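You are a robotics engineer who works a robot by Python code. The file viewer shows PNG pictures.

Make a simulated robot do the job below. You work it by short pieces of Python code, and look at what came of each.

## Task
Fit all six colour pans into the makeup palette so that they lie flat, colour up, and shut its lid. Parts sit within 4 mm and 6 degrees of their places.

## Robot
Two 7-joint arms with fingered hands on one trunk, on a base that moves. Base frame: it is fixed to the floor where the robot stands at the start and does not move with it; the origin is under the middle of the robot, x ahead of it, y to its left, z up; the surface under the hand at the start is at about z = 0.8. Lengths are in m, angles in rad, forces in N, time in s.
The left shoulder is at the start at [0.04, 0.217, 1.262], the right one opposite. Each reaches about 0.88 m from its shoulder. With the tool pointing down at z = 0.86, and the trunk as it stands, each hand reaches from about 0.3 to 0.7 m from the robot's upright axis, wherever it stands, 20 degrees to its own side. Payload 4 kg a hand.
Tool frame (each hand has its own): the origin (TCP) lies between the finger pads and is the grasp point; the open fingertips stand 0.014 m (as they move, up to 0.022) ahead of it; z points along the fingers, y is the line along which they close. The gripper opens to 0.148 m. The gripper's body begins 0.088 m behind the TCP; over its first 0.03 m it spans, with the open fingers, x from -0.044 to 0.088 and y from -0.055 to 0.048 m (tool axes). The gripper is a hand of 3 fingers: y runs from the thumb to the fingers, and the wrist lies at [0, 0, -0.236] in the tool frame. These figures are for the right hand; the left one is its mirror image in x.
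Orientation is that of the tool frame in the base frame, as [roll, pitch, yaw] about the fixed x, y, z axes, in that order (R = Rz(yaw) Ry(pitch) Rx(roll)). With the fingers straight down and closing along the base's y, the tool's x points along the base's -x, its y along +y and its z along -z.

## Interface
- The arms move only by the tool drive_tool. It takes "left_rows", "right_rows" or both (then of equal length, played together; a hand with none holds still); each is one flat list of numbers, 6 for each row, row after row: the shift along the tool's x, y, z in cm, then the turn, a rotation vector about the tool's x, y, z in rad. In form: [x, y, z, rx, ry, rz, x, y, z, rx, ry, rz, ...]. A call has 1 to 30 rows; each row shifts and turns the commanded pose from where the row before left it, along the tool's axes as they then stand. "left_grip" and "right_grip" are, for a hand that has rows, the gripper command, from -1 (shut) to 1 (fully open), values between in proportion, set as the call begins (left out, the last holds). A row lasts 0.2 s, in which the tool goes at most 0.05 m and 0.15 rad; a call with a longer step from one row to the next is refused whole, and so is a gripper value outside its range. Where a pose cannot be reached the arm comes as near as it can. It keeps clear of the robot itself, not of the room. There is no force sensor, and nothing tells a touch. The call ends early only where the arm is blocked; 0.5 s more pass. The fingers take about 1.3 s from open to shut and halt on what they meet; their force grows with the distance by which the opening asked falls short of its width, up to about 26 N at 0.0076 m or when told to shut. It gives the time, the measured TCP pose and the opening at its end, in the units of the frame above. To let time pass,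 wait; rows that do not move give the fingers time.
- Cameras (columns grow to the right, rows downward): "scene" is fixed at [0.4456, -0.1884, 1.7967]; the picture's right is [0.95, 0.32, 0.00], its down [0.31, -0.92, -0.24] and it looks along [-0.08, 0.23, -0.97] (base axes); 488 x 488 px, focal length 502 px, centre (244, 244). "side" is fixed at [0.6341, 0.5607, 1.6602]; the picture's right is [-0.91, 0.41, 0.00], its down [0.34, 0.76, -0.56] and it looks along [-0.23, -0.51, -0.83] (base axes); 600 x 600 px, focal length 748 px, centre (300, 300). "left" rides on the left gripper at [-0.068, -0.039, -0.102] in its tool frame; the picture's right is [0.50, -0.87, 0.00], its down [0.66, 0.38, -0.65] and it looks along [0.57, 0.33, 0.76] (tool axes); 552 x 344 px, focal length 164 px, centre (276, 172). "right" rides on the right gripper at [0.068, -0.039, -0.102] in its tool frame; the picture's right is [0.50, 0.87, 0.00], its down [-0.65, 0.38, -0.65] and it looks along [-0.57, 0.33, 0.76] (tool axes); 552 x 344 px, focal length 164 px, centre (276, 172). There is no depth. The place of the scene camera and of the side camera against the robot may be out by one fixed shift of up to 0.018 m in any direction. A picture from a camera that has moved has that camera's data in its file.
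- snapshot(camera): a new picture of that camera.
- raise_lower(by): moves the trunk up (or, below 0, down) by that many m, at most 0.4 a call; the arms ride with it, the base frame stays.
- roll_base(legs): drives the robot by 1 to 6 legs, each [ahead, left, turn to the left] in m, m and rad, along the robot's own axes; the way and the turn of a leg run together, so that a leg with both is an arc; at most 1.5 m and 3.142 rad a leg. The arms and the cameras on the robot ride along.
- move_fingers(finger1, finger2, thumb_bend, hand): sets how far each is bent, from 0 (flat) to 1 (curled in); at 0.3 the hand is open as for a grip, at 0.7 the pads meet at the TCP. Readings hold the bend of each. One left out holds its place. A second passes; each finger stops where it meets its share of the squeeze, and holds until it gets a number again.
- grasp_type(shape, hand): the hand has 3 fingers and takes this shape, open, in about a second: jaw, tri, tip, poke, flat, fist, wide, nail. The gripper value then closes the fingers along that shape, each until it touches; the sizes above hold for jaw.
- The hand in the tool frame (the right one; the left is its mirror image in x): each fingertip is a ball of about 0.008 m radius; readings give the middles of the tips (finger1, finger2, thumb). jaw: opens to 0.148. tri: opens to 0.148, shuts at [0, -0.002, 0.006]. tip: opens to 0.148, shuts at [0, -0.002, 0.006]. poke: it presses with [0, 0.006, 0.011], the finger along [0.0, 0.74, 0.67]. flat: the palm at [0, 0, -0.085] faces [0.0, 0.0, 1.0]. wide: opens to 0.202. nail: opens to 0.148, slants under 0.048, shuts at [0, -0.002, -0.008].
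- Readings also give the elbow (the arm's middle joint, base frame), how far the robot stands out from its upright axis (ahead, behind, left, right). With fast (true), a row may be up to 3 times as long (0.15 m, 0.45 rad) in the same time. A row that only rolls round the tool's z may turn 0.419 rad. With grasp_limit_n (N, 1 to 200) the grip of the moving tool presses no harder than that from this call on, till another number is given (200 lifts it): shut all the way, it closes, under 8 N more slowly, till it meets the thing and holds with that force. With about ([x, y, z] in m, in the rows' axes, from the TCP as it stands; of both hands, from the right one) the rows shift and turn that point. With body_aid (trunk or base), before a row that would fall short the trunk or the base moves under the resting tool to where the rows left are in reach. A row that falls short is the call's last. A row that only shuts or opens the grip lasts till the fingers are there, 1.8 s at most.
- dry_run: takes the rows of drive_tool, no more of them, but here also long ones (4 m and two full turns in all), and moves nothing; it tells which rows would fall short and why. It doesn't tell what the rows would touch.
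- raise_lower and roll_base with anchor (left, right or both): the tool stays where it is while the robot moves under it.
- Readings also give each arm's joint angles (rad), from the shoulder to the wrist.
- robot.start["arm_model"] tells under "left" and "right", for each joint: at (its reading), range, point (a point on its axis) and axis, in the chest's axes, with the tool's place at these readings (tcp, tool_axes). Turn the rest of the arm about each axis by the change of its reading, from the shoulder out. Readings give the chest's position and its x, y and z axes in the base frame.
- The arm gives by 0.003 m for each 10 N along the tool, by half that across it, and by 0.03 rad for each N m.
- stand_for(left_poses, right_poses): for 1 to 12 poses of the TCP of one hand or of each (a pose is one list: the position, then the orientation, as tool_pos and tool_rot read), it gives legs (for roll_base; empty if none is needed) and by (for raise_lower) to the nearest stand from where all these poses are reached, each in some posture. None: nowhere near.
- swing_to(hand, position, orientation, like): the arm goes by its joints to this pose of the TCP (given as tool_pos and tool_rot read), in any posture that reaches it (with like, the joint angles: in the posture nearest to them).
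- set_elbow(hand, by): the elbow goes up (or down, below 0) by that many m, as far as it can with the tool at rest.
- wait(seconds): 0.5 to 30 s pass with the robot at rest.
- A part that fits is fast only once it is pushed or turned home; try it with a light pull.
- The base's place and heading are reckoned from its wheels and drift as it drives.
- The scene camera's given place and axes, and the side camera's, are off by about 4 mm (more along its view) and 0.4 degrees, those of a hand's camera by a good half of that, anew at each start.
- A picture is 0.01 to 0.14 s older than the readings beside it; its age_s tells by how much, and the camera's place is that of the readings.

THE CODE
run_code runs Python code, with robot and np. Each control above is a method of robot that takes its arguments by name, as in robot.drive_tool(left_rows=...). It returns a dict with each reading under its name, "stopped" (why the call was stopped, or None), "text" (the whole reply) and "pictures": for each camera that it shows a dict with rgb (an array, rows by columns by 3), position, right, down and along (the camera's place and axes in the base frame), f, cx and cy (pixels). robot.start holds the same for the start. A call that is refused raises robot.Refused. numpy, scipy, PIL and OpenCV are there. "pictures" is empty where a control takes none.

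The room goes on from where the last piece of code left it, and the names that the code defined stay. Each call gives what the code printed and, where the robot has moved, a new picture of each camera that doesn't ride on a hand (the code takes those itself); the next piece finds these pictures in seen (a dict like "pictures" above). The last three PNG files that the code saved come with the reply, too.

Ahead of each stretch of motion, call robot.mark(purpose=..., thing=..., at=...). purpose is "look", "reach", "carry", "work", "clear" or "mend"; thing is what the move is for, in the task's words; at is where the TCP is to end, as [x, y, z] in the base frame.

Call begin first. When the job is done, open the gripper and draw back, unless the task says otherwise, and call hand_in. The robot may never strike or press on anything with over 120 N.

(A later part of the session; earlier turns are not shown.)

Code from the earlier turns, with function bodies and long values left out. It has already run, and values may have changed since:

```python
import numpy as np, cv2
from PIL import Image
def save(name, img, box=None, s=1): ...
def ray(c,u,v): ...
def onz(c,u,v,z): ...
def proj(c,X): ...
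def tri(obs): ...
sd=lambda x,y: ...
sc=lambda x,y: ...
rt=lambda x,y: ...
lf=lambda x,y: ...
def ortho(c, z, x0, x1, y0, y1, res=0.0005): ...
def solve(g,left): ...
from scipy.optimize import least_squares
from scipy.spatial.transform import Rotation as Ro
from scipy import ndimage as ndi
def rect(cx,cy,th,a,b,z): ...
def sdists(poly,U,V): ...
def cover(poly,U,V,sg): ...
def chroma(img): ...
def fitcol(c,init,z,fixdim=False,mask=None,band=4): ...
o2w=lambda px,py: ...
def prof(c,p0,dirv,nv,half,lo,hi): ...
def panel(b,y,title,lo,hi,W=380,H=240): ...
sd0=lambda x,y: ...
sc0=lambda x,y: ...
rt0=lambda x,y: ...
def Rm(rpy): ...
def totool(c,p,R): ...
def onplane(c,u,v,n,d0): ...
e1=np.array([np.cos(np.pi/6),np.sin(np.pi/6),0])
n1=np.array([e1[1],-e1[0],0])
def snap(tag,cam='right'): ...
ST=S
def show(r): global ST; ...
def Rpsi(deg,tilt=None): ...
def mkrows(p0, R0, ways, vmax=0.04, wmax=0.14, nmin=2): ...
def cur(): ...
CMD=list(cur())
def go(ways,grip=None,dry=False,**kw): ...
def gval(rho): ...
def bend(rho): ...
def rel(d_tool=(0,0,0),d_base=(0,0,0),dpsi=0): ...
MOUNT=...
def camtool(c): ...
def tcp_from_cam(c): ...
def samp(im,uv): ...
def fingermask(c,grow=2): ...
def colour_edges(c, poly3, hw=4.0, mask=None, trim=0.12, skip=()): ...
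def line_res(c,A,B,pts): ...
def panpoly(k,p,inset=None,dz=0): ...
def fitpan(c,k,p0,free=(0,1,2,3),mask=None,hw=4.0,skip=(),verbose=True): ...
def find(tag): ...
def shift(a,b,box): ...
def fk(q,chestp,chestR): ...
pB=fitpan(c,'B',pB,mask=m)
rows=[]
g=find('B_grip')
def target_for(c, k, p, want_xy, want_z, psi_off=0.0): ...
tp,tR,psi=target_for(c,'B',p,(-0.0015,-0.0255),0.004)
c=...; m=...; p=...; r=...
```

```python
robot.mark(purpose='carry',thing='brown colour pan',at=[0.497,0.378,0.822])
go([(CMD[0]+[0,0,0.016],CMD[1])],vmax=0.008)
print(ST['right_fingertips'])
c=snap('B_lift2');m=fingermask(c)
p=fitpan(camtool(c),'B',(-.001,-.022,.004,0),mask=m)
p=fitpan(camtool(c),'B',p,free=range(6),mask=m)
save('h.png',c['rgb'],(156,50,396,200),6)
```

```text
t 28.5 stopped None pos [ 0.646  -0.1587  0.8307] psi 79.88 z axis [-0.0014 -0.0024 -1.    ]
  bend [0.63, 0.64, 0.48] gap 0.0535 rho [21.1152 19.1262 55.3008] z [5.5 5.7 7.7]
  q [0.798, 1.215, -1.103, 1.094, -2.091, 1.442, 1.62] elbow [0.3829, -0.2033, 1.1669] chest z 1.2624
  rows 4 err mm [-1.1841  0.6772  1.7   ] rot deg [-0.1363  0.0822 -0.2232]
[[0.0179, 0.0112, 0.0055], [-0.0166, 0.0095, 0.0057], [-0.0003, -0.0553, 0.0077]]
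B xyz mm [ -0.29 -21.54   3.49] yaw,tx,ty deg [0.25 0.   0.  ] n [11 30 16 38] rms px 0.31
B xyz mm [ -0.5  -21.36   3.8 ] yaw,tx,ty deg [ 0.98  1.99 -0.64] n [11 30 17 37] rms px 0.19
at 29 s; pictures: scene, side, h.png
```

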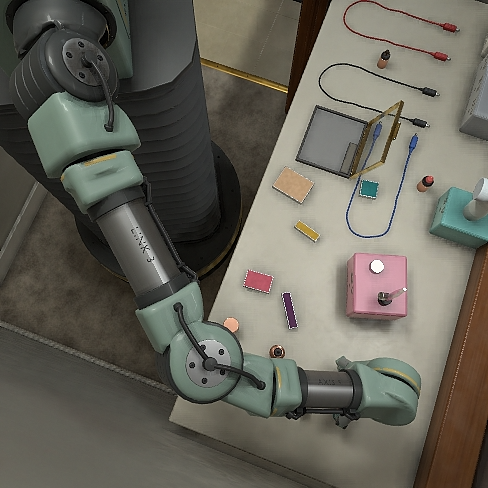

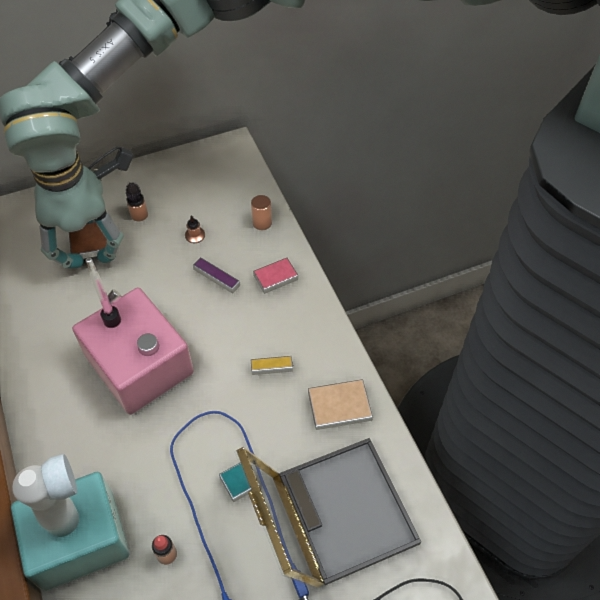

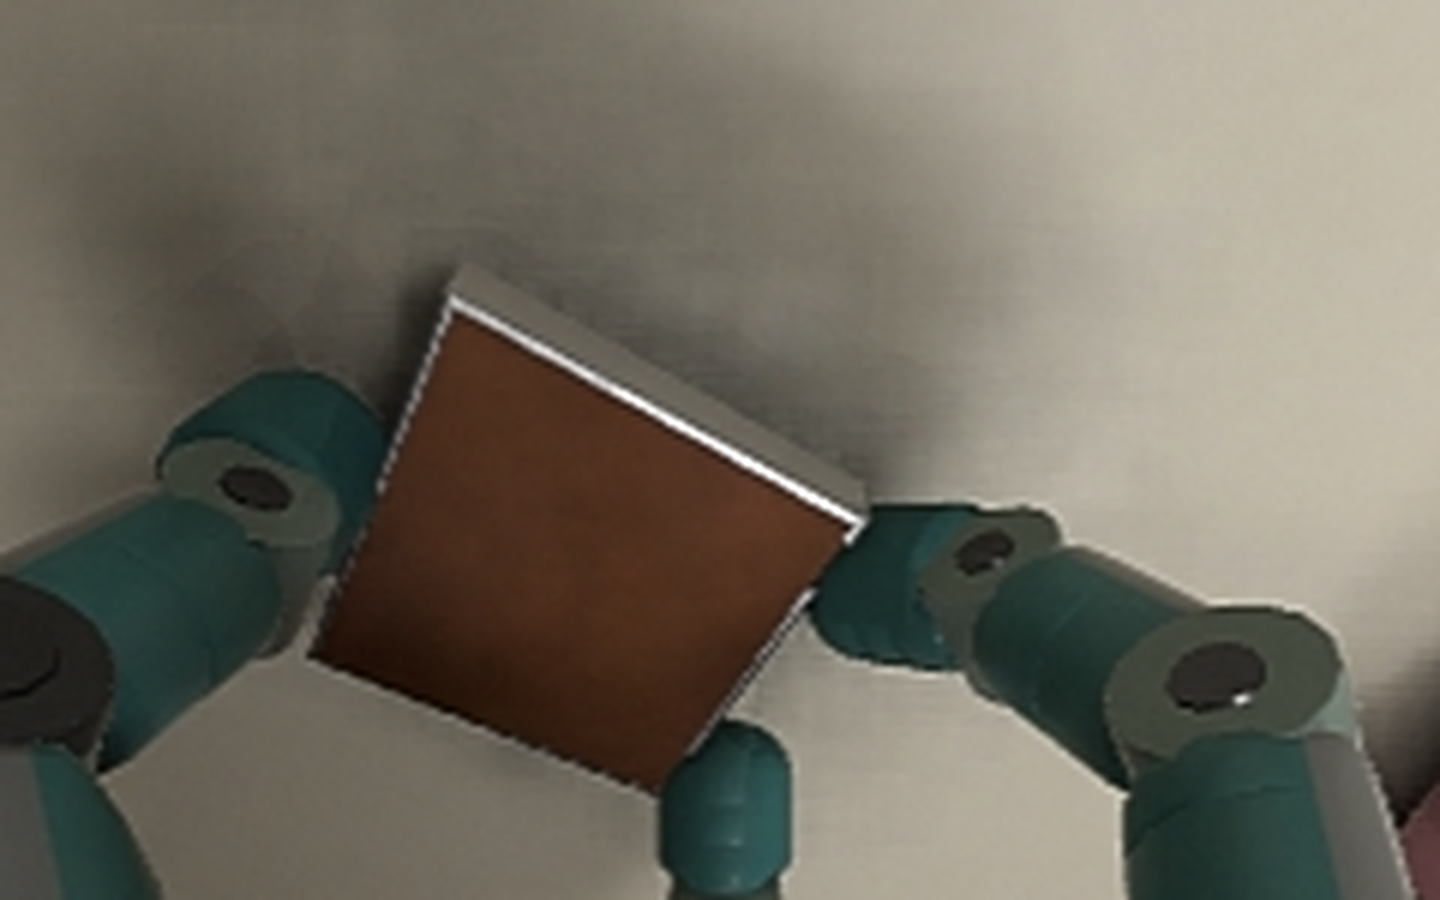

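```python
ct=camtool(find('B_lift2'))
for nm,(u,v),w in [('mid',(359,163),.0095),('dist',(320,142),.0085)]:
    X=onplane(ct,u,v,n1,w);print('f1 at rho 21',nm,X@e1,X[2])
e3=np.array([0,-1,0.]);n3=np.array([1.,0,0])
for nm,(u,v),w in [('mid',(156,161),.0105),('dist',(198.5,131.3),.009)]:
    X=onplane(ct,u,v,n3,w);print('thumb at rho 55',nm,X@e3,X[2])
ct=camtool(find('B_hover2'))
for nm,(u,v),w in [('mid',(382,159),.0095),('dist',(343,132),.0085)]:
    X=onplane(ct,u,v,n1,w);print('f1 at rho 37',nm,X@e1,X[2])
TR=np.array([0.4715,0.317,np.radians(-1.8)])
def t2w(X,Y,z,T=None):
    T=TR if T is None else T
    c_,s_=np.cos(T[2]),np.sin(T[2]);return np.array([T[0]+c_*X-s_*Y,T[1]+s_*X+c_*Y,z])
waysB=[([0.64,-0.152,0.895],Rpsi(80.5),0.8),([0.56,-0.085,0.925],Rpsi(82)),([0.485,0.05,0.915],Rpsi(84)),([0.465,0.27,0.885],Rpsi(87.5)),(t2w(0.016,0.056,0.855),Rpsi(88.2),0.7)]
pp,RR=go(waysB,dry=True)
```

```text
f1 at rho 21 mid 0.04930058517135555 -0.04288807887193144
f1 at rho 21 dist 0.03678034066362687 -0.012159231895938621
thumb at rho 55 mid 0.060983458870041335 -0.05027282949271719
thumb at rho 55 dist 0.05570008850039532 -0.017258975614553584
f1 at rho 37 mid 0.05782540513423905 -0.04560957083396497
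f1 at rho 37 dist 0.05104397514740237 -0.01271128223752252
20 rows every row is in reach
right fingertips at the last pose, as now bent (base frame): [[0.471, 0.385, 0.848], [0.506, 0.383, 0.848], [0.487, 0.318, 0.846]]
at 29 s; pictures: scene, side
```

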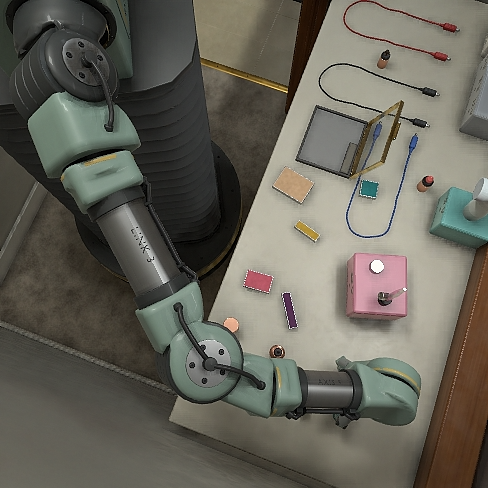

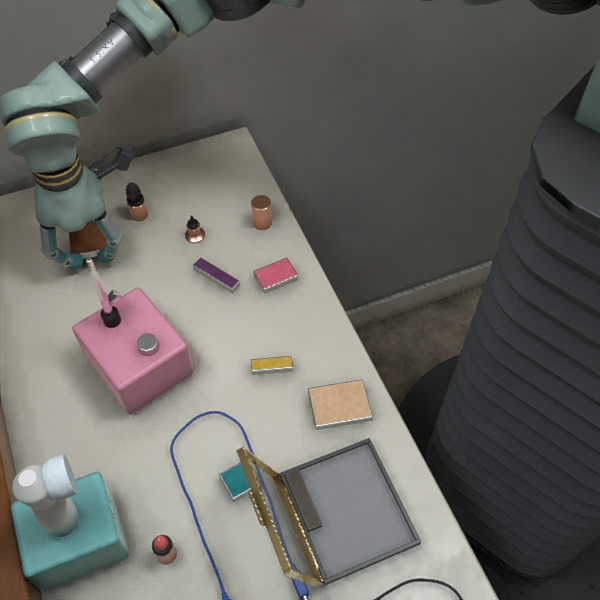

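```python
go(waysB)
print(ST['right_fingertips'])
c=snap('B_over');m=fingermask(c)
p=fitpan(camtool(c),'B',(-.001,-.022,.004,0),mask=m)
p=fitpan(camtool(c),'B',p,free=range(6),mask=m)
save('h.png',c['rgb'],(60,0,420,260),4)
```

```text
t 33.8 stopped None pos [0.4885 0.3758 0.8557] psi 88.42 z axis [-0.0002 -0.0076 -1.    ]
  bend [0.63, 0.64, 0.48] gap 0.0535 rho [21.1152 19.1262 55.3008] z [5.5 5.7 7.7]
  q [1.073, 0.342, -1.347, 1.522, -2.672, 1.941, 2.541] elbow [0.4568, 0.0967, 1.0999] chest z 1.2633
  rows 20 err mm [-0.7511  3.3302  0.7   ] rot deg [-0.4348  0.0128  0.2191]
[[0.0179, 0.0112, 0.0055], [-0.0166, 0.0095, 0.0057], [-0.0003, -0.0553, 0.0077]]
B xyz mm [  0.32 -20.91   2.18] yaw,tx,ty deg [0.14 0.   0.  ] n [10 30 17 38] rms px 0.64
B xyz mm [ -1.72 -20.97   5.68] yaw,tx,ty deg [-0.49 -2.03 -3.93] n [11 30 17 37] rms px 0.27
at 34 s; pictures: scene, side, h.png
```

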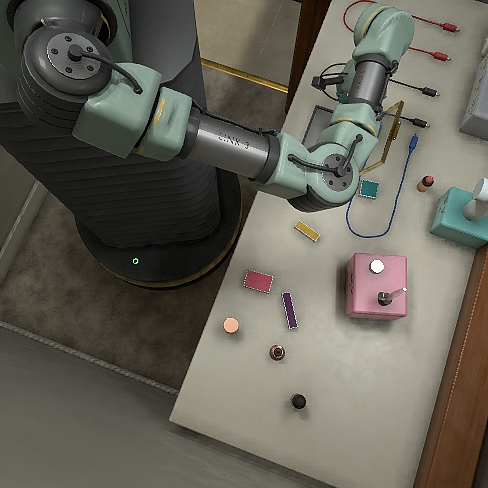

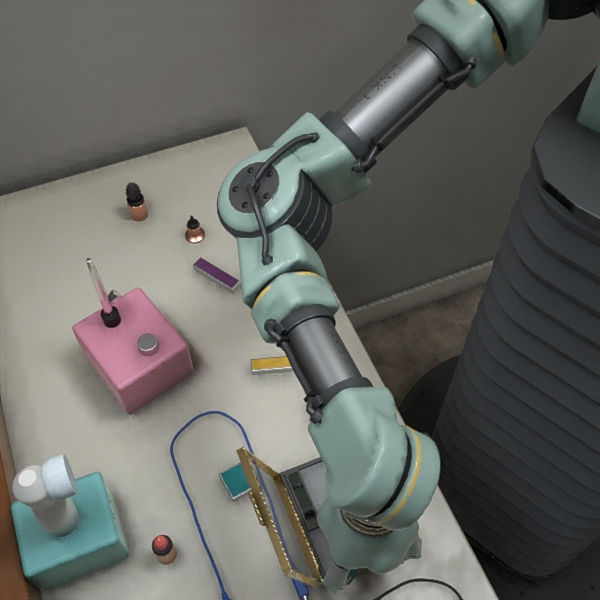

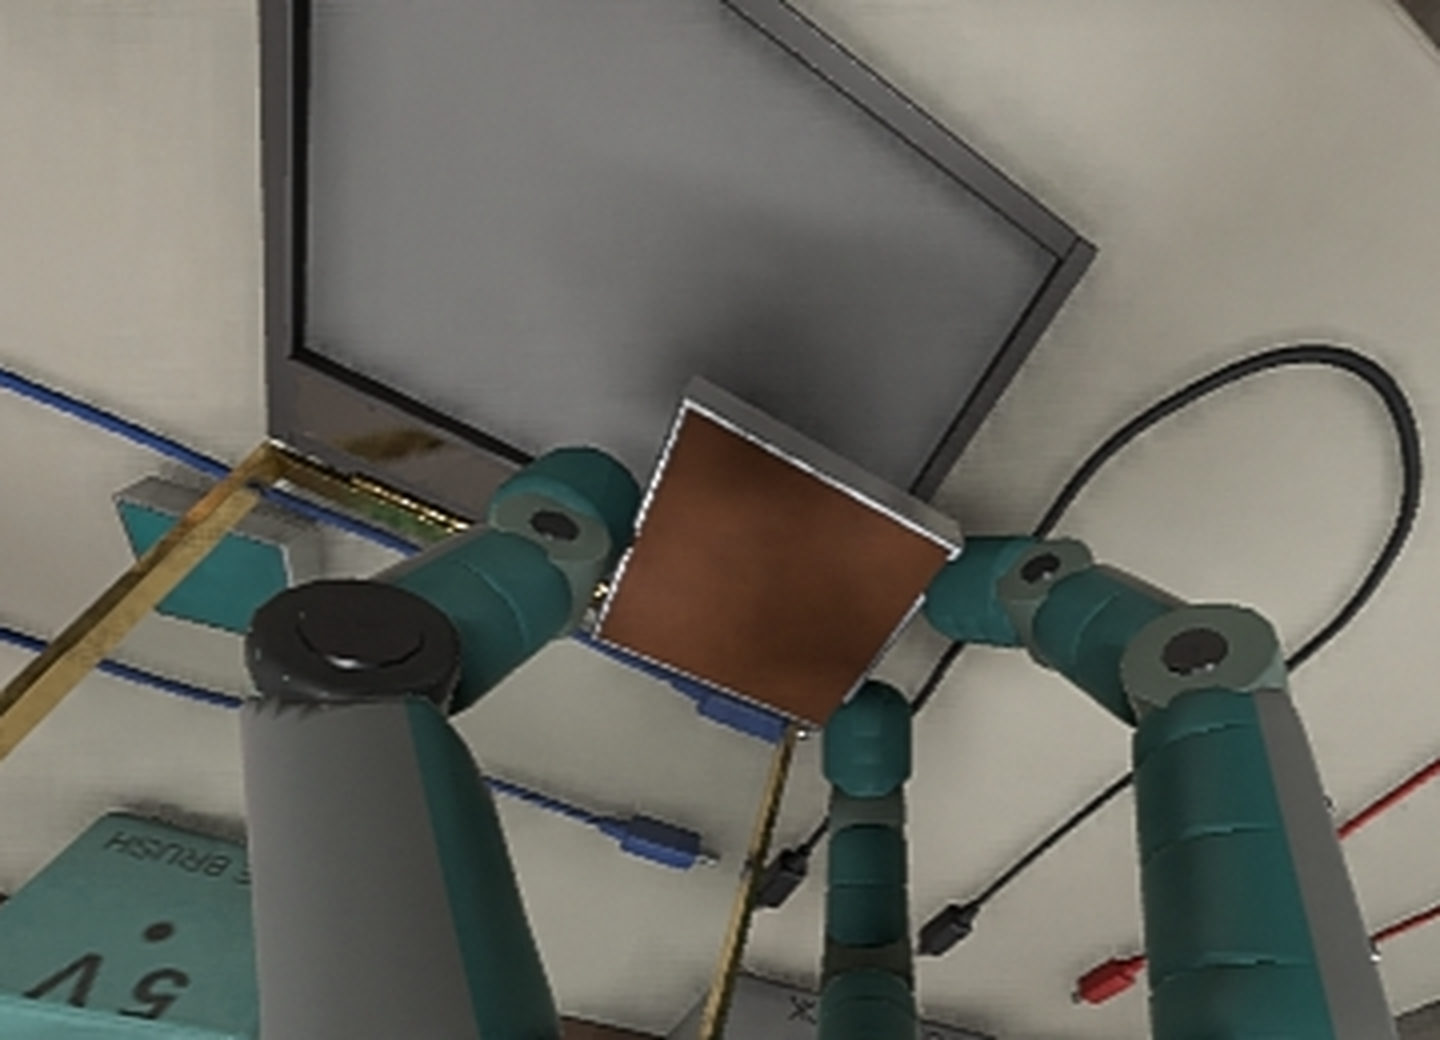

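```python
G_=dict(a=0.055,b=0.064,t=0.004,hw=0.005,mx=0.037,my=0.008,hm=0.005)
def tray_edges(g):
    a,b,t,hw,mx,my,hm=[g[k] for k in('a','b','t','hw','mx','my','hm')]
    # origin: tray centre at the height of the wall tops. (A,B,outward normal,polarity going outward,name, needs the camera inside)
    E=[((-a,-b-t,0),(a,-b-t,0),(0,-1,0),+1,'Ro',1),((-a,-b,0),(mx-.002,-b,0),(0,-1,0),+1,'Ri',1),((-a+.002,-b,-hw),(mx-.003,-b,-hw),(0,-1,0),-1,'Rb',1),
       ((-a,b+t,0),(a,b+t,0),(0,1,0),+1,'Lo',1),((-a,b,0),(a-.002,b,0),(0,1,0),+1,'Li',1),((-a+.002,b,-hw),(a-.002,b,-hw),(0,1,0),-1,'Lb',1),
       ((-a-t,-b,0),(-a-t,b,0),(-1,0,0),+1,'No',1),((-a,-b,0),(-a,b,0),(-1,0,0),+1,'Ni',1),((-a,-b+.002,-hw),(-a,b-.002,-hw),(-1,0,0),-1,'Nb',1),
       ((mx,-b+.002,hm-hw),(mx,my,hm-hw),(1,0,0),+1,'Mi',1),((mx,-b+.003,-hw),(mx,my,-hw),(1,0,0),-1,'Mb',1),
       ((a,my+.003,0),(a,b-.002,0),(1,0,0),+1,'Fi',1),((a,my+.003,-hw),(a,b-.003,-hw),(1,0,0),-1,'Fb',1)]
    return E
def pose_R(p): return Ro.from_rotvec([p[4],p[5],0]).as_matrix()@Ro.from_rotvec([0,0,p[3]]).as_matrix()
FLIP=np.diag([1.,-1,-1])
def camlevel(c):
    # camera in a tool-fixed frame with z up: (x, -y, -z) of the tool
    d=dict(MOUNT);d['rgb']=c['rgb']
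    for k in('position','right','down','along'): d[k]=FLIP@MOUNT[k]
    return d
def lum(c): return c['rgb'].astype(float).mean(-1)
def handmask(c,extra=()):
    m=fingermask(c,3)
    for poly in extra:
        t=np.zeros(m.shape,np.uint8);cv2.fillConvexPoly(t,cv2.convexHull(np.round(poly).astype(np.int32)),1);m|=ndi.binary_dilation(t>0,iterations=3)
    return m
def fittray(c,p0,mask,free=(0,1,2,3),gfree=(),use=None,g=None,hws=(6,3,1.6,1.3),verbose=True,minsep=2.0):
    g=dict(G_ if g is None else g);p=np.array(list(p0)+[0]*(6-len(p0)),float);free=list(free);Lm=lum(c);H,W=Lm.shape;mf=mask.astype(float)
    for hw in hws:
        R=pose_R(p);pts=[];EE=tray_edges(g)
        for j,(A,B,n,pol,name,_) in enumerate(EE):
            if use and name not in use: continue
            A,B,n=R@np.array(A)+p[:3],R@np.array(B)+p[:3],R@np.array(n,float)
            tn=((A-c['position'])@n)/abs((A-c['position'])[2])
            if name[1] in'ib' and tn<0.16: continue
            if name[1]=='o' and tn<-0.02: continue
            if hw>2 and name[1]=='i': continue
            for t in np.linspace(0.02,0.98,90):
                X=A+(B-A)*t
                if (X-c['position'])@c['along']<0.02: continue
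                u=proj(c,X);e=proj(c,X+(B-A)*.01)-u;e/=np.linalg.norm(e);nv=np.array([-e[1],e[0]]);nv*=np.sign(nv@(proj(c,X+n*.001)-u))
                s=np.arange(-hw-1,hw+1.01,0.25);q=u+s[:,None]*nv
                if q.min()<2 or q[:,0].max()>W-2 or q[:,1].max()>H-2 or samp(mf,q).max()>.3: continue
                y=np.mean([samp(Lm,q+e*k) for k in(-1,0,1)],0);gr=np.zeros_like(y);gr[2:-2]=pol*(y[4:]-y[:-4])
                i=4+np.argmax(gr[4:-4])
                if gr[i]<(9 if name[1]!='i' else 6) or i in(4,len(s)-5): continue
                w=np.clip(gr[max(0,i-4):i+5]-0.3*gr[i],0,None);s0=(w*s[max(0,i-4):i+5]).sum()/w.sum()
                pts.append((j,*(u+nv*s0)))
        pts=np.array(pts);idx=pts[:,0].astype(int)
        gf=list(gfree) if hw<2 else []
        def res(x):
            q=p.copy();q[free]=x[:len(free)];gg=dict(g);gg.update(zip(gf,x[len(free):]));R=pose_R(q);E2=tray_edges(gg)
            A=np.array([e[0] for e in E2])@R.T+q[:3];B=np.array([e[1] for e in E2])@R.T+q[:3]
            return line_res(c,A[idx],B[idx],pts[:,1:3])
        r=least_squares(res,np.r_[p[free],[g[k] for k in gf]],x_scale=np.r_[np.array([1e-3]*3+[.02]*3)[free],[1e-3]*len(gf)],loss='cauchy',f_scale=0.35 if hw<2 else 1.0)
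        p[free]=r.x[:len(free)];g.update(zip(gf,r.x[len(free):]))
    if verbose:
        print('tray xyz mm',np.round(p[:3]*1000,2),'yaw,tx,ty',np.round(np.degrees(p[3:]),2),{k:round(g[k]*1000,2) for k in gfree})
        print('   ',{EE[j][4]:(int((idx==j).sum()),round(float(np.median(r.fun[idx==j])),2)) for j in sorted(set(idx))})
    return p,g,pts
def overlay(c,segs,box,s=4,name='h.png',pts=None,gain=1.0):
    im=np.array(Image.fromarray(np.clip(c['rgb']*float(gain),0,255).astype(np.uint8)).crop(box).resize(((box[2]-box[0])*s,(box[3]-box[1])*s),Image.LANCZOS))
    for A,B,col in segs:
        a,b=[(proj(c,X)-box[:2])*s for X in(A,B)]
        cv2.line(im,tuple(int(v*8) for v in a),tuple(int(v*8) for v in b),col,1,cv2.LINE_AA,3)
    if pts is not None:
        for u in pts: cv2.circle(im,tuple(int(v) for v in (u-box[:2])*s),1,(255,255,0),-1)
    Image.fromarray(im).save(name)
def traysegs(p,g=None):
    R=pose_R(p);return [(R@np.array(e[0])+p[:3],R@np.array(e[1])+p[:3],(255,0,0)) for e in tray_edges(g or G_)]
def pansegs(k,p,col=(0,255,255)):
    T=panpoly(k,p,inset=0.0005);Bo=panpoly(k,p,inset=0.0005,dz=-0.0115)
    return [(T[i],T[(i+1)%4],col) for i in range(4)]+[(Bo[i],Bo[(i+1)%4],(0,120,255)) for i in range(4)]
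def w2level(c,X,yaw):
    tp,tR=tcp_from_cam(c);R=FLIP@tR.T;d=R@np.array([np.cos(yaw),np.sin(yaw),0])
    return np.r_[R@(np.array(X)-tp),np.arctan2(d[1],d[0])]
c=find('B_over');cl=camlevel(c)
pp_=fitpan(cl,'B',(-.001,.021,-.005,0),mask=fingermask(c),free=range(6))
mk=handmask(c,[proj(cl,np.vstack([panpoly('B',pp_,0),panpoly('B',pp_,0,-.012)]))]);mk[140:]=True
t0=w2level(c,[TR[0],TR[1],0.806],TR[2]);print(t0)
tp_,g,pts=fittray(cl,t0,mk,hws=(8,5,3,1.6,1.3))
tp2,g2,pts=fittray(cl,tp_,mk,gfree=('t','hw','mx','hm'),hws=(1.6,1.3,1.3))
tp3,g3,_=fittray(cl,tp2,mk,free=range(6),g=g2,hws=(1.6,1.3,1.3))
overlay(cl,traysegs(tp2,g2)+pansegs('B',pp_),(100,0,350,200),6,pts=pts[:,1:3])
```

```text
B xyz mm [-1.73 20.98 -5.7 ] yaw,tx,ty deg [ 0.52 -2.12  3.94] n [17 30 11 37] rms px 0.27
[ 0.0144  0.0577 -0.0491  3.1399]
tray xyz mm [ 15.09  59.75 -44.66] yaw,tx,ty [180.55   0.     0.  ] {}
    {'Ro': (56, -0.51), 'Ri': (56, 0.72), 'Rb': (57, 0.03), 'Lo': (42, 0.3), 'Li': (43, -0.08), 'Lb': (44, -0.27), 'No': (41, 0.16), 'Mi': (54, -0.61), 'Mb': (54, 0.08)}
tray xyz mm [ 14.75  59.94 -45.81] yaw,tx,ty [180.15   0.     0.  ] {'t': np.float64(4.68), 'hw': np.float64(4.37), 'mx': np.float64(37.15), 'hm': np.float64(6.2)}
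    {'Ro': (60, -0.05), 'Ri': (56, 0.08), 'Rb': (57, -0.03), 'Lo': (42, -0.07), 'Li': (43, 0.27), 'Lb': (43, -0.11), 'No': (41, -0.0), 'Mi': (55, -0.01), 'Mb': (55, -0.0)}
tray xyz mm [ 14.8   59.68 -46.05] yaw,tx,ty [180.1    0.59  -0.08] {}
    {'Ro': (60, -0.01), 'Ri': (56, 0.04), 'Rb': (57, -0.01), 'Lo': (42, -0.06), 'Li': (43, 0.25), 'Lb': (43, -0.1), 'No': (41, 0.0), 'Mi': (54, 0.02), 'Mb': (55, -0.02)}
at 34 s; pictures: h.png
```

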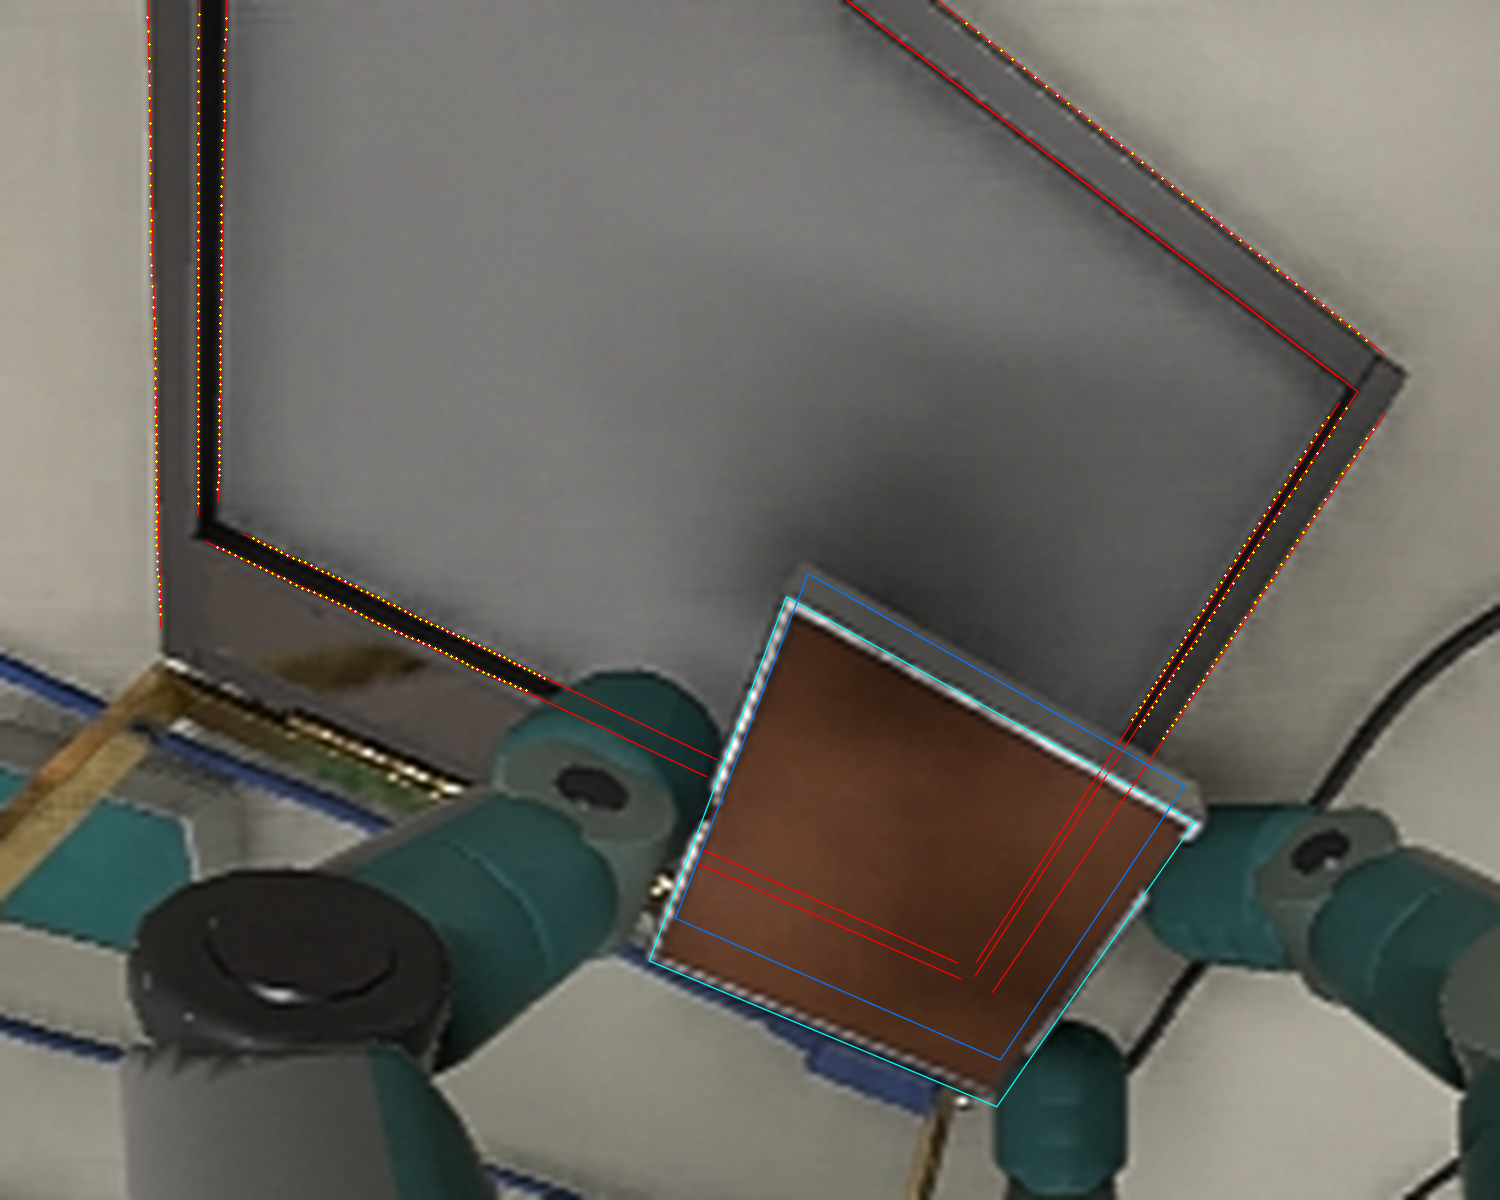

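```python
INSET=0.00205
G_.update(t=0.00468,hw=0.0046,mx=0.03715,hm=0.006)
def in_tray(pp,tp):
    R=pose_R(tp);d=R.T@(pp[:3]-tp[:3]);ax=R.T@pose_R(pp)[:,0]
    yaw=(np.degrees(np.arctan2(ax[1],ax[0]))+45)%90-45
    return d,yaw
def place_delta(pp,tp,X,Y,zb,yaw_t=0.0):
    # hand pose that brings the pan's centre to X,Y with its bottom zb over the wall tops
    d,yaw=in_tray(pp,tp)
    print('pan in tray frame: X %.2f Y %.2f bottom %.2f yaw %.2f'%(d[0]*1e3,d[1]*1e3,d[2]*1e3-11.5,yaw))
    Rw=CMD[1]@FLIP
    goal=CMD[0]+Rw@(tp[:3]+pose_R(tp)@np.array([X,Y,zb+0.0115]))
    Rn=Ro.from_rotvec([0,0,np.radians(yaw_t-yaw)]).as_matrix()@CMD[1]
    return goal-Rn@FLIP@pp[:3],Rn
pp_=fitpan(cl,'B',(-.001,.021,-.0029,0),mask=fingermask(c),free=(0,1,3))
fitpan(camlevel(find('B_lift2')),'B',(-.001,.021,-.0029,0),mask=fingermask(find('B_lift2')),free=(0,1,3))
PB=pp_
tpos,tR=place_delta(pp_,tp2,0.0272,0.0364,0.0035)
print(tpos-CMD[0])
prev=(CMD[0].copy(),CMD[1].copy(),tp2.copy())
def predict_tray(prev):
    p0,R0,tp=prev
    X=p0+R0@FLIP@tp[:3];ax=R0@FLIP@pose_R(tp)[:,0]
    Rl=FLIP@CMD[1].T;a=Rl@ax
    return np.r_[Rl@(X-CMD[0]),np.arctan2(a[1],a[0]),0,0]
go([(tpos,tR)],vmax=0.012)
c=snap('B_near');cl=camlevel(c)
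pp_=fitpan(cl,'B',PB,mask=fingermask(c),free=(0,1,3))
mk=handmask(c,[proj(cl,np.vstack([panpoly('B',pp_,0),panpoly('B',pp_,0,-.012)]))]);mk[145:]=True
t0=predict_tray(prev);print(t0)
tp2,g2,pts=fittray(cl,t0,mk,hws=(5,3,1.6,1.3))
print(in_tray(pp_,tp2))
overlay(cl,traysegs(tp2,g2)+pansegs('B',pp_),(100,0,350,200),6,pts=pts[:,1:3])
```

```text
B xyz mm [ 0.12 21.11 -2.9 ] yaw,tx,ty deg [-0.06  0.    0.  ] n [17 30 11 38] rms px 0.60
B xyz mm [ 0.09 21.64 -2.9 ] yaw,tx,ty deg [-0.26  0.    0.  ] n [16 30 11 38] rms px 0.31
pan in tray frame: X 14.74 Y 38.80 bottom 31.41 yaw -0.20
[ 0.0123 -0.0028 -0.0279]
t 35.1 stopped None pos [0.4995 0.3714 0.827 ] psi 88.42 z axis [-0.0002 -0.0076 -1.    ]
  bend [0.63, 0.64, 0.48] gap 0.0535 rho [21.1152 19.1262 55.3008] z [5.5 5.7 7.7]
  q [1.033, 0.335, -1.34, 1.443, -2.676, 1.873, 2.506] elbow [0.4528, 0.0945, 1.0895] chest z 1.2633
  rows 4 err mm [-2.0649  1.6829 -0.0912] rot deg [-0.4349  0.0121  0.0158]
B xyz mm [ 0.15 21.24 -2.9 ] yaw,tx,ty deg [-0.25  0.    0.  ] n [17 30 10 38] rms px 0.37
[ 0.0274  0.0575 -0.0179  3.1406  0.      0.    ]
tray xyz mm [ 26.82  55.95 -18.57] yaw,tx,ty [180.13   0.     0.  ] {}
    {'Ro': (49, 0.1), 'Ri': (43, -0.06), 'Rb': (44, -0.09), 'Lo': (42, -0.1), 'Li': (45, 0.05), 'Lb': (45, 0.05), 'No': (25, 0.01), 'Mi': (56, -0.09), 'Mb': (55, 0.1)}
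(array([0.0267, 0.0347, 0.0157]), np.float64(-0.38686747117159825))
at 35 s; pictures: scene, side, h.png
```

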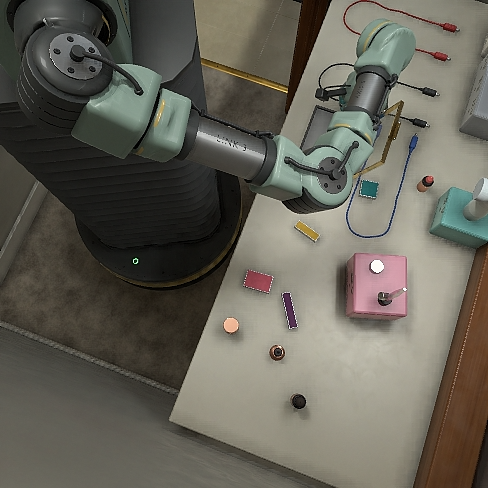

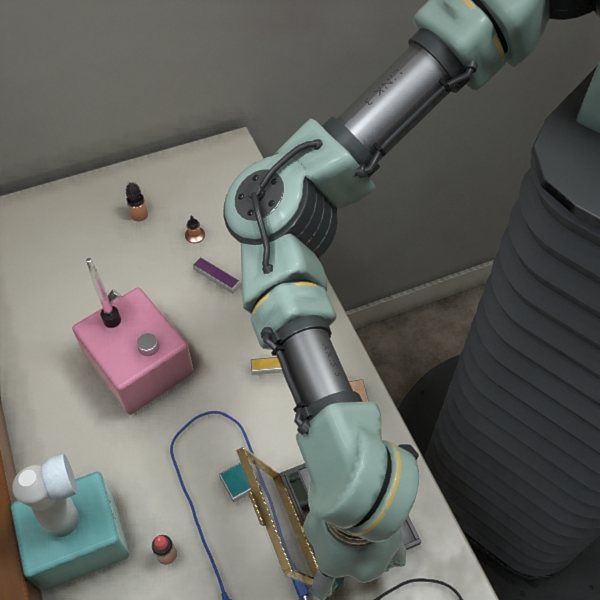

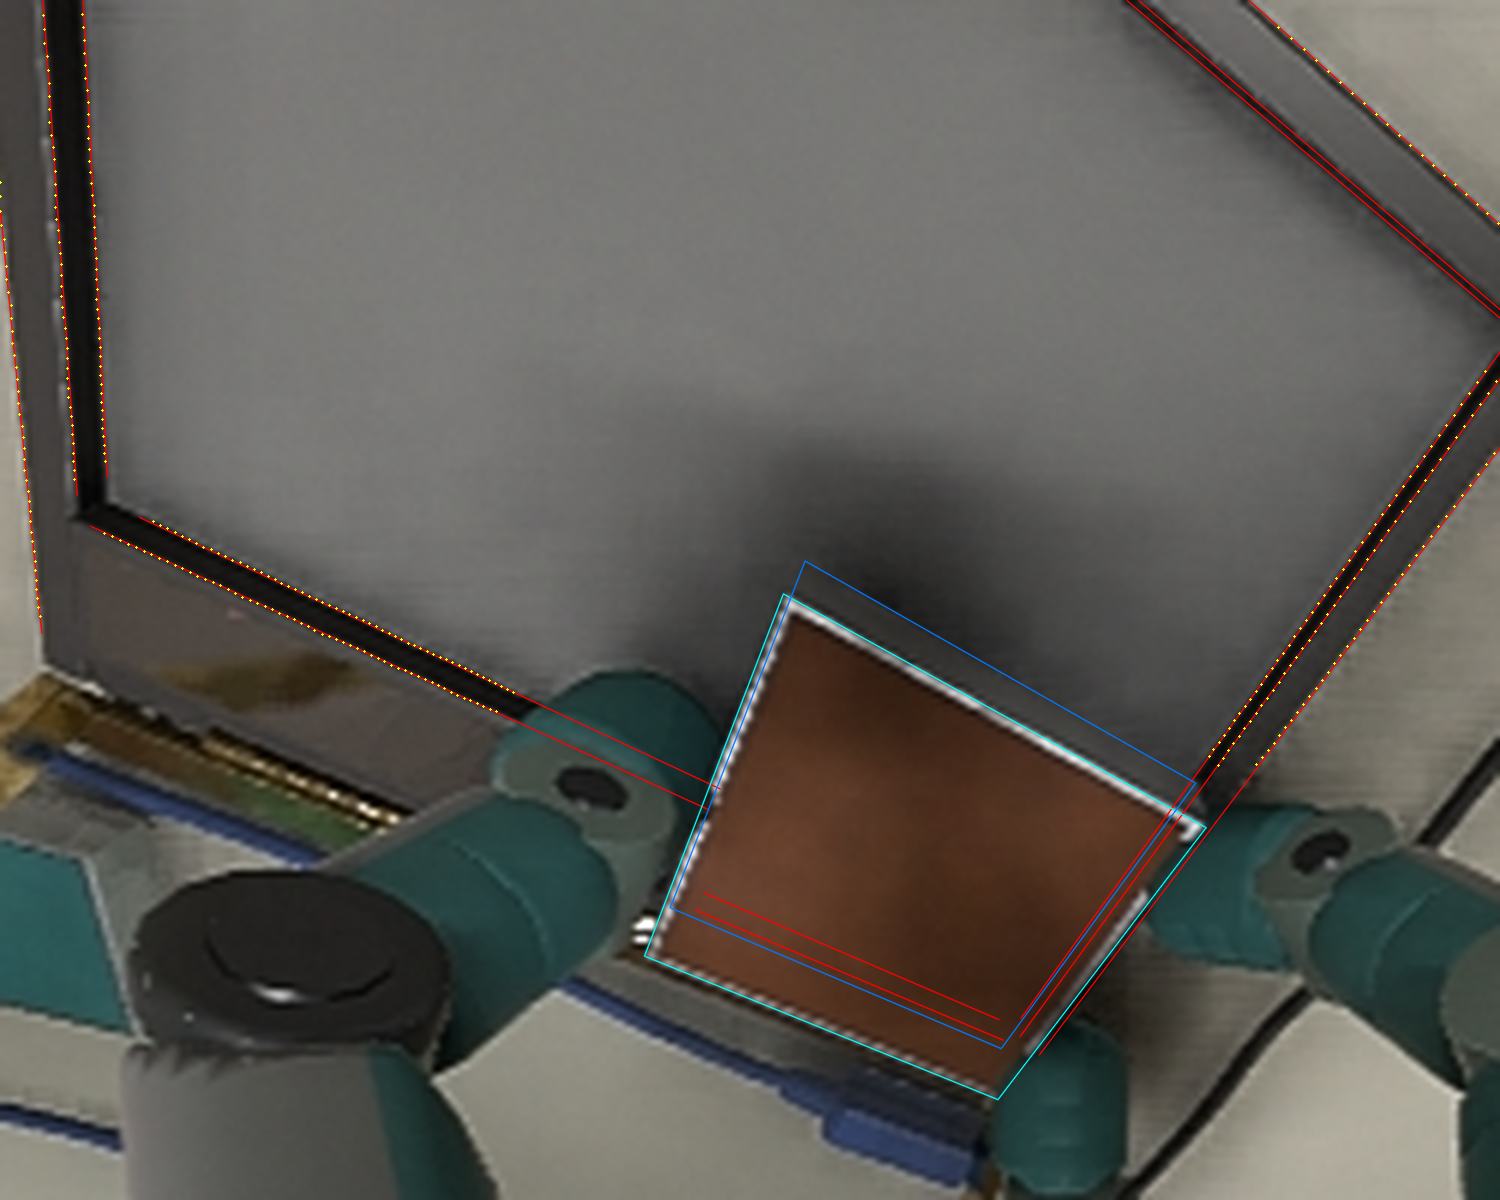

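```python
pp_=fitpan(cl,'B',(*PB[:2],-0.0033,0),mask=fingermask(c),free=(0,1,3));PB=pp_
tpos,tR=place_delta(pp_,tp2,0.0272,0.0363,0.0002)
print(tpos-CMD[0])
prev=(CMD[0].copy(),CMD[1].copy(),tp2.copy())
go([(tpos,tR)],nmin=2)
def look_place(tag,k,P,prev,vmax=145,extra=(),box=(100,0,350,200),s=6,use=None):
    c=snap(tag);cl=camlevel(c)
    pp_=fitpan(cl,k,P,mask=fingermask(c),free=(0,1,3))
    t0=predict_tray(prev)
    polys=[proj(cl,np.vstack([panpoly(k,pp_,0),panpoly(k,pp_,0,-.012)]))]
    for kk,q in extra:
        polys.append(proj(cl,np.vstack([panpoly(kk,q,0),panpoly(kk,q,0,-.012)])@pose_R(t0).T+t0[:3]))
    mk=handmask(c,polys);mk[vmax:]=True
    tp,g,pts=fittray(cl,t0,mk,hws=(5,3,1.6,1.3),use=use)
    d,yaw=in_tray(pp_,tp);print('=> X %.2f Y %.2f bottom %.2f yaw %.2f'%(d[0]*1e3,d[1]*1e3,d[2]*1e3-11.5,yaw))
    overlay(cl,traysegs(tp,g)+pansegs(k,pp_),box,s,pts=pts[:,1:3])
    return c,cl,pp_,tp
c,cl,pp_,tp2=look_place('B_set','B',PB,prev)
```

```text
B xyz mm [-0.02 21.23 -3.3 ] yaw,tx,ty deg [-0.29  0.    0.  ] n [17 30 10 37] rms px 0.40
pan in tray frame: X 26.92 Y 34.66 bottom 3.77 yaw -0.42
[ 0.0002  0.0016 -0.0036]
t 36.0 stopped None pos [0.5    0.3723 0.8258] psi 88.88 z axis [-0.0021 -0.0076 -1.    ]
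  bend [0.63, 0.64, 0.48] gap 0.0532 rho [20.2425 20.5913 55.3008] z [5.7 5.  7.7]
  q [1.049, 0.332, -1.368, 1.426, -2.642, 1.841, 2.515] elbow [0.455, 0.0976, 1.0915] chest z 1.2638
  rows 2 err mm [-1.7275  0.9443  2.2779] rot deg [-0.4326  0.1233  0.0563]
B xyz mm [-0.14 21.48 -3.3 ] yaw,tx,ty deg [-0.06  0.    0.  ] n [18 30 11 37] rms px 0.17
tray xyz mm [ 27.52  57.32 -16.42] yaw,tx,ty [179.7   0.    0. ] {}
    {'Ro': (47, 0.1), 'Ri': (40, -0.03), 'Rb': (41, -0.1), 'Lo': (41, -0.13), 'Li': (45, 0.06), 'Lb': (45, 0.05), 'No': (23, -0.01), 'Mi': (59, -0.09), 'Mb': (57, 0.09)}
=> X 27.47 Y 35.98 bottom 1.62 yaw 0.23
at 36 s; pictures: scene, side, h.png
```

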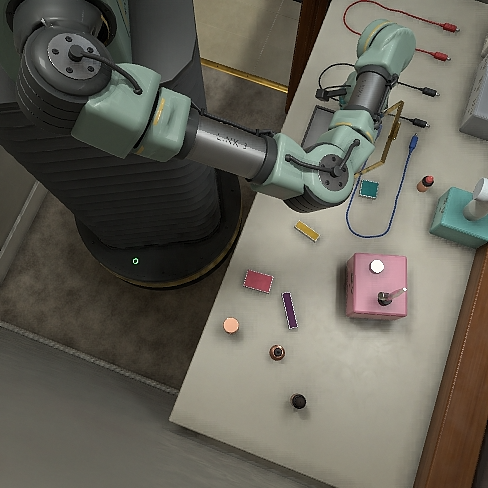

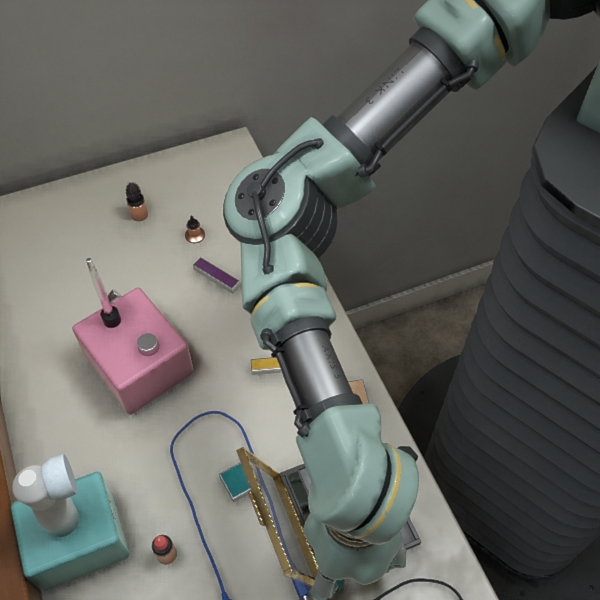

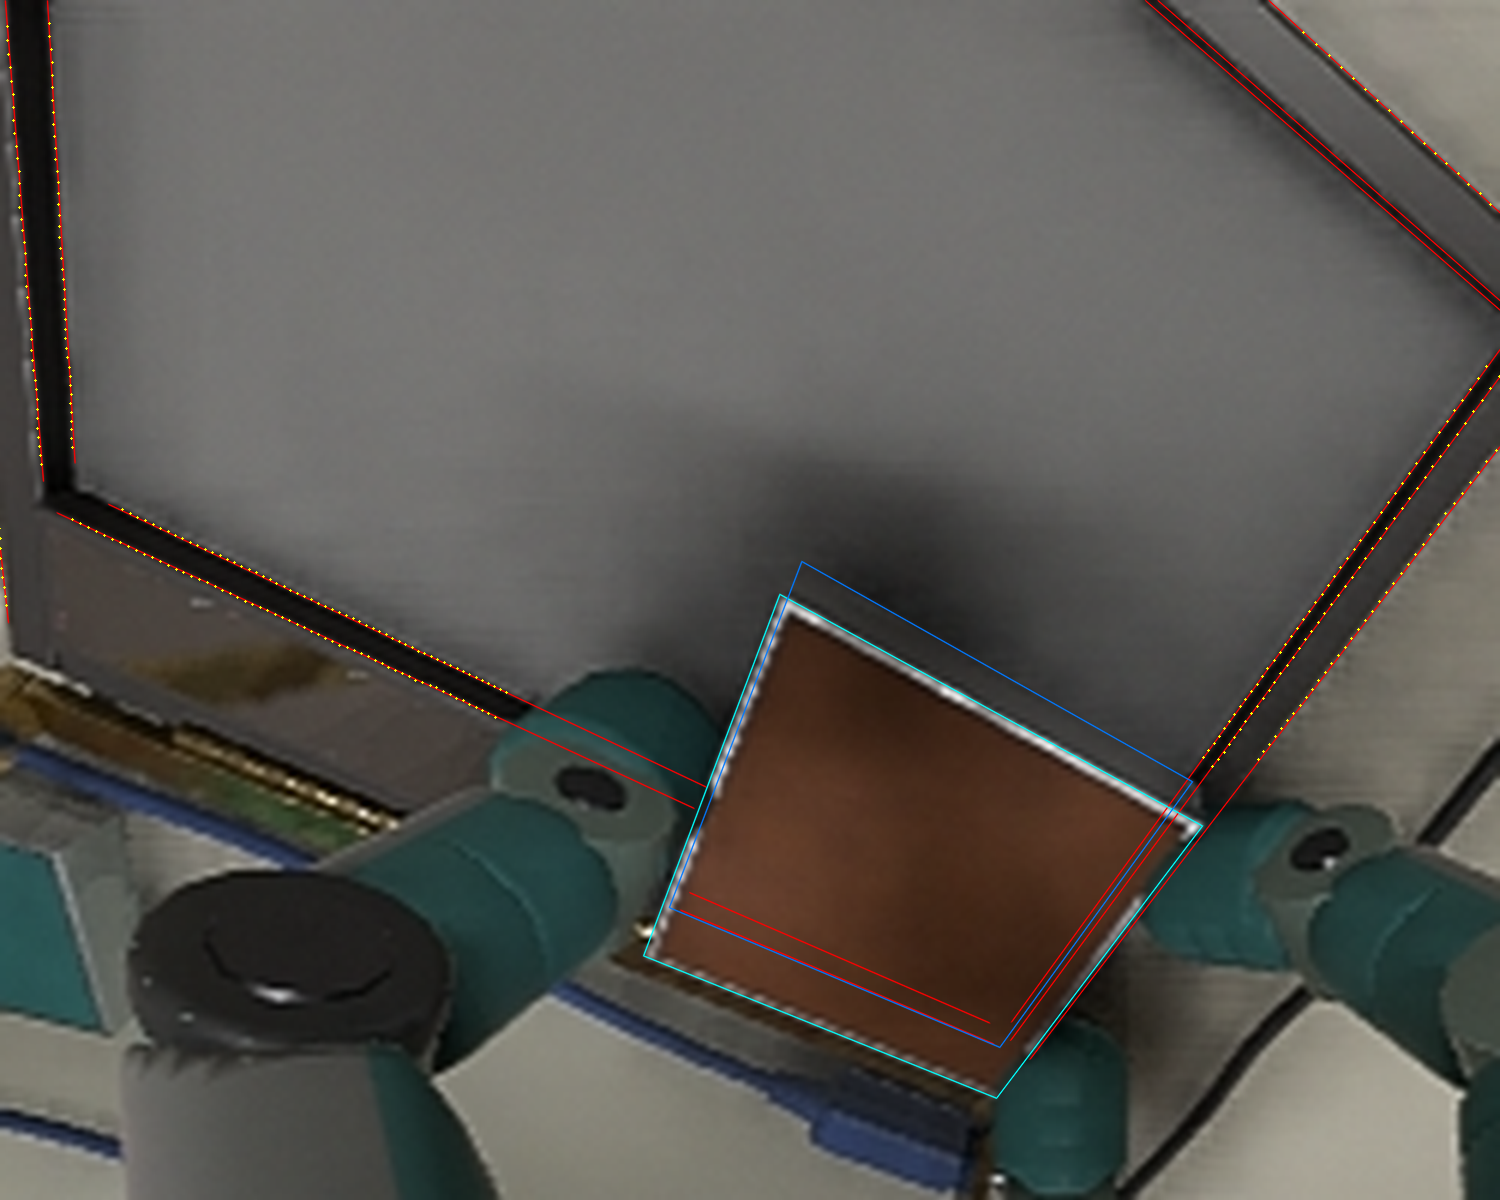

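```python
a=find('B_near')['rgb'];b=find('B_set')['rgb']
print('thumb',shift(a,b,(190,124,208,138)),'f1 cap',shift(a,b,(312,135,328,149)),'f1 mid',shift(a,b,(348,154,370,172)),'f2',shift(a,b,(270,180,286,208)),'thumb mid',shift(a,b,(135,150,172,172)))
for tag in('B_grip2','B_lift2','B_over','B_near','B_set'):
    cc=find(tag);print(tag,end=' ');fitpan(camlevel(cc),'B',PB,mask=fingermask(cc),free=range(6))
for tag in('B_near','B_set'):
    cc=find(tag);cl_=camlevel(cc);mk=handmask(cc,[proj(cl_,np.vstack([panpoly('B',pp_,0),panpoly('B',pp_,0,-.012)]))]);mk[145:]=True
    fittray(cl_,tp2,mk,free=range(6),hws=(5,3,1.6,1.3),gfree=('t','hw','hm'))
    print(tcp_from_cam(cc)[0])
gain=lambda x,g=1.7:np.clip(x*float(g),0,255).astype(np.uint8)
save('h.png',np.hstack([gain(a)[85:215,170:335],gain(b)[85:215,170:335]]),None,5)
save('d.png',seen['side']['rgb'],(230,430,430,600),6)
```

```text
thumb (array([-0.13,  0.02]), 0.996) f1 cap (array([-0.18, -0.28]), 0.977) f1 mid (array([ 0.17, -0.38]), 0.994) f2 (array([-0.33, -0.09]), 0.971) thumb mid (array([-0.22, -0.03]), 0.993)
B_grip2 B xyz mm [-0.06 21.67 -2.78] yaw,tx,ty deg [-0.72  1.24 -0.22] n [16 30 11 38] rms px 0.18
B_lift2 B xyz mm [-0.09 21.47 -3.17] yaw,tx,ty deg [-0.98  1.99  0.64] n [17 30 11 37] rms px 0.19
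B_over B xyz mm [-1.3  21.09 -5.04] yaw,tx,ty deg [ 0.5  -2.07  3.94] n [17 30 11 37] rms px 0.27
B_near B xyz mm [-0.7  21.2  -4.01] yaw,tx,ty deg [-0.1  -0.78  3.02] n [17 30 11 37] rms px 0.16
B_set B xyz mm [-0.85 21.47 -3.79] yaw,tx,ty deg [ 0.17 -1.11  3.11] n [18 30 11 37] rms px 0.15
tray xyz mm [ 27.87  57.17 -14.93] yaw,tx,ty [179.25   1.    -1.01] {'t': np.float64(3.88), 'hw': np.float64(5.54), 'hm': np.float64(5.9)}
    {'Ri': (39, -0.01), 'Rb': (40, -0.06), 'Lo': (42, 0.33), 'Li': (39, -0.41), 'Lb': (45, 0.26), 'No': (23, -0.31), 'Mi': (58, 0.0), 'Mb': (59, 0.05)}
[0.4995 0.37   0.8271]
tray xyz mm [ 27.7   57.24 -16.41] yaw,tx,ty [179.67   0.07   0.16] {'t': np.float64(4.57), 'hw': np.float64(4.58), 'hm': np.float64(6.22)}
    {'Ro': (47, -0.02), 'Ri': (40, 0.01), 'Rb': (41, -0.04), 'Lo': (41, 0.01), 'Li': (45, -0.01), 'Lb': (45, -0.01), 'No': (23, -0.01), 'Mi': (59, -0.01), 'Mb': (57, -0.01)}
[0.5011 0.3725 0.8246]
at 36 s; pictures: h.png, d.png
```

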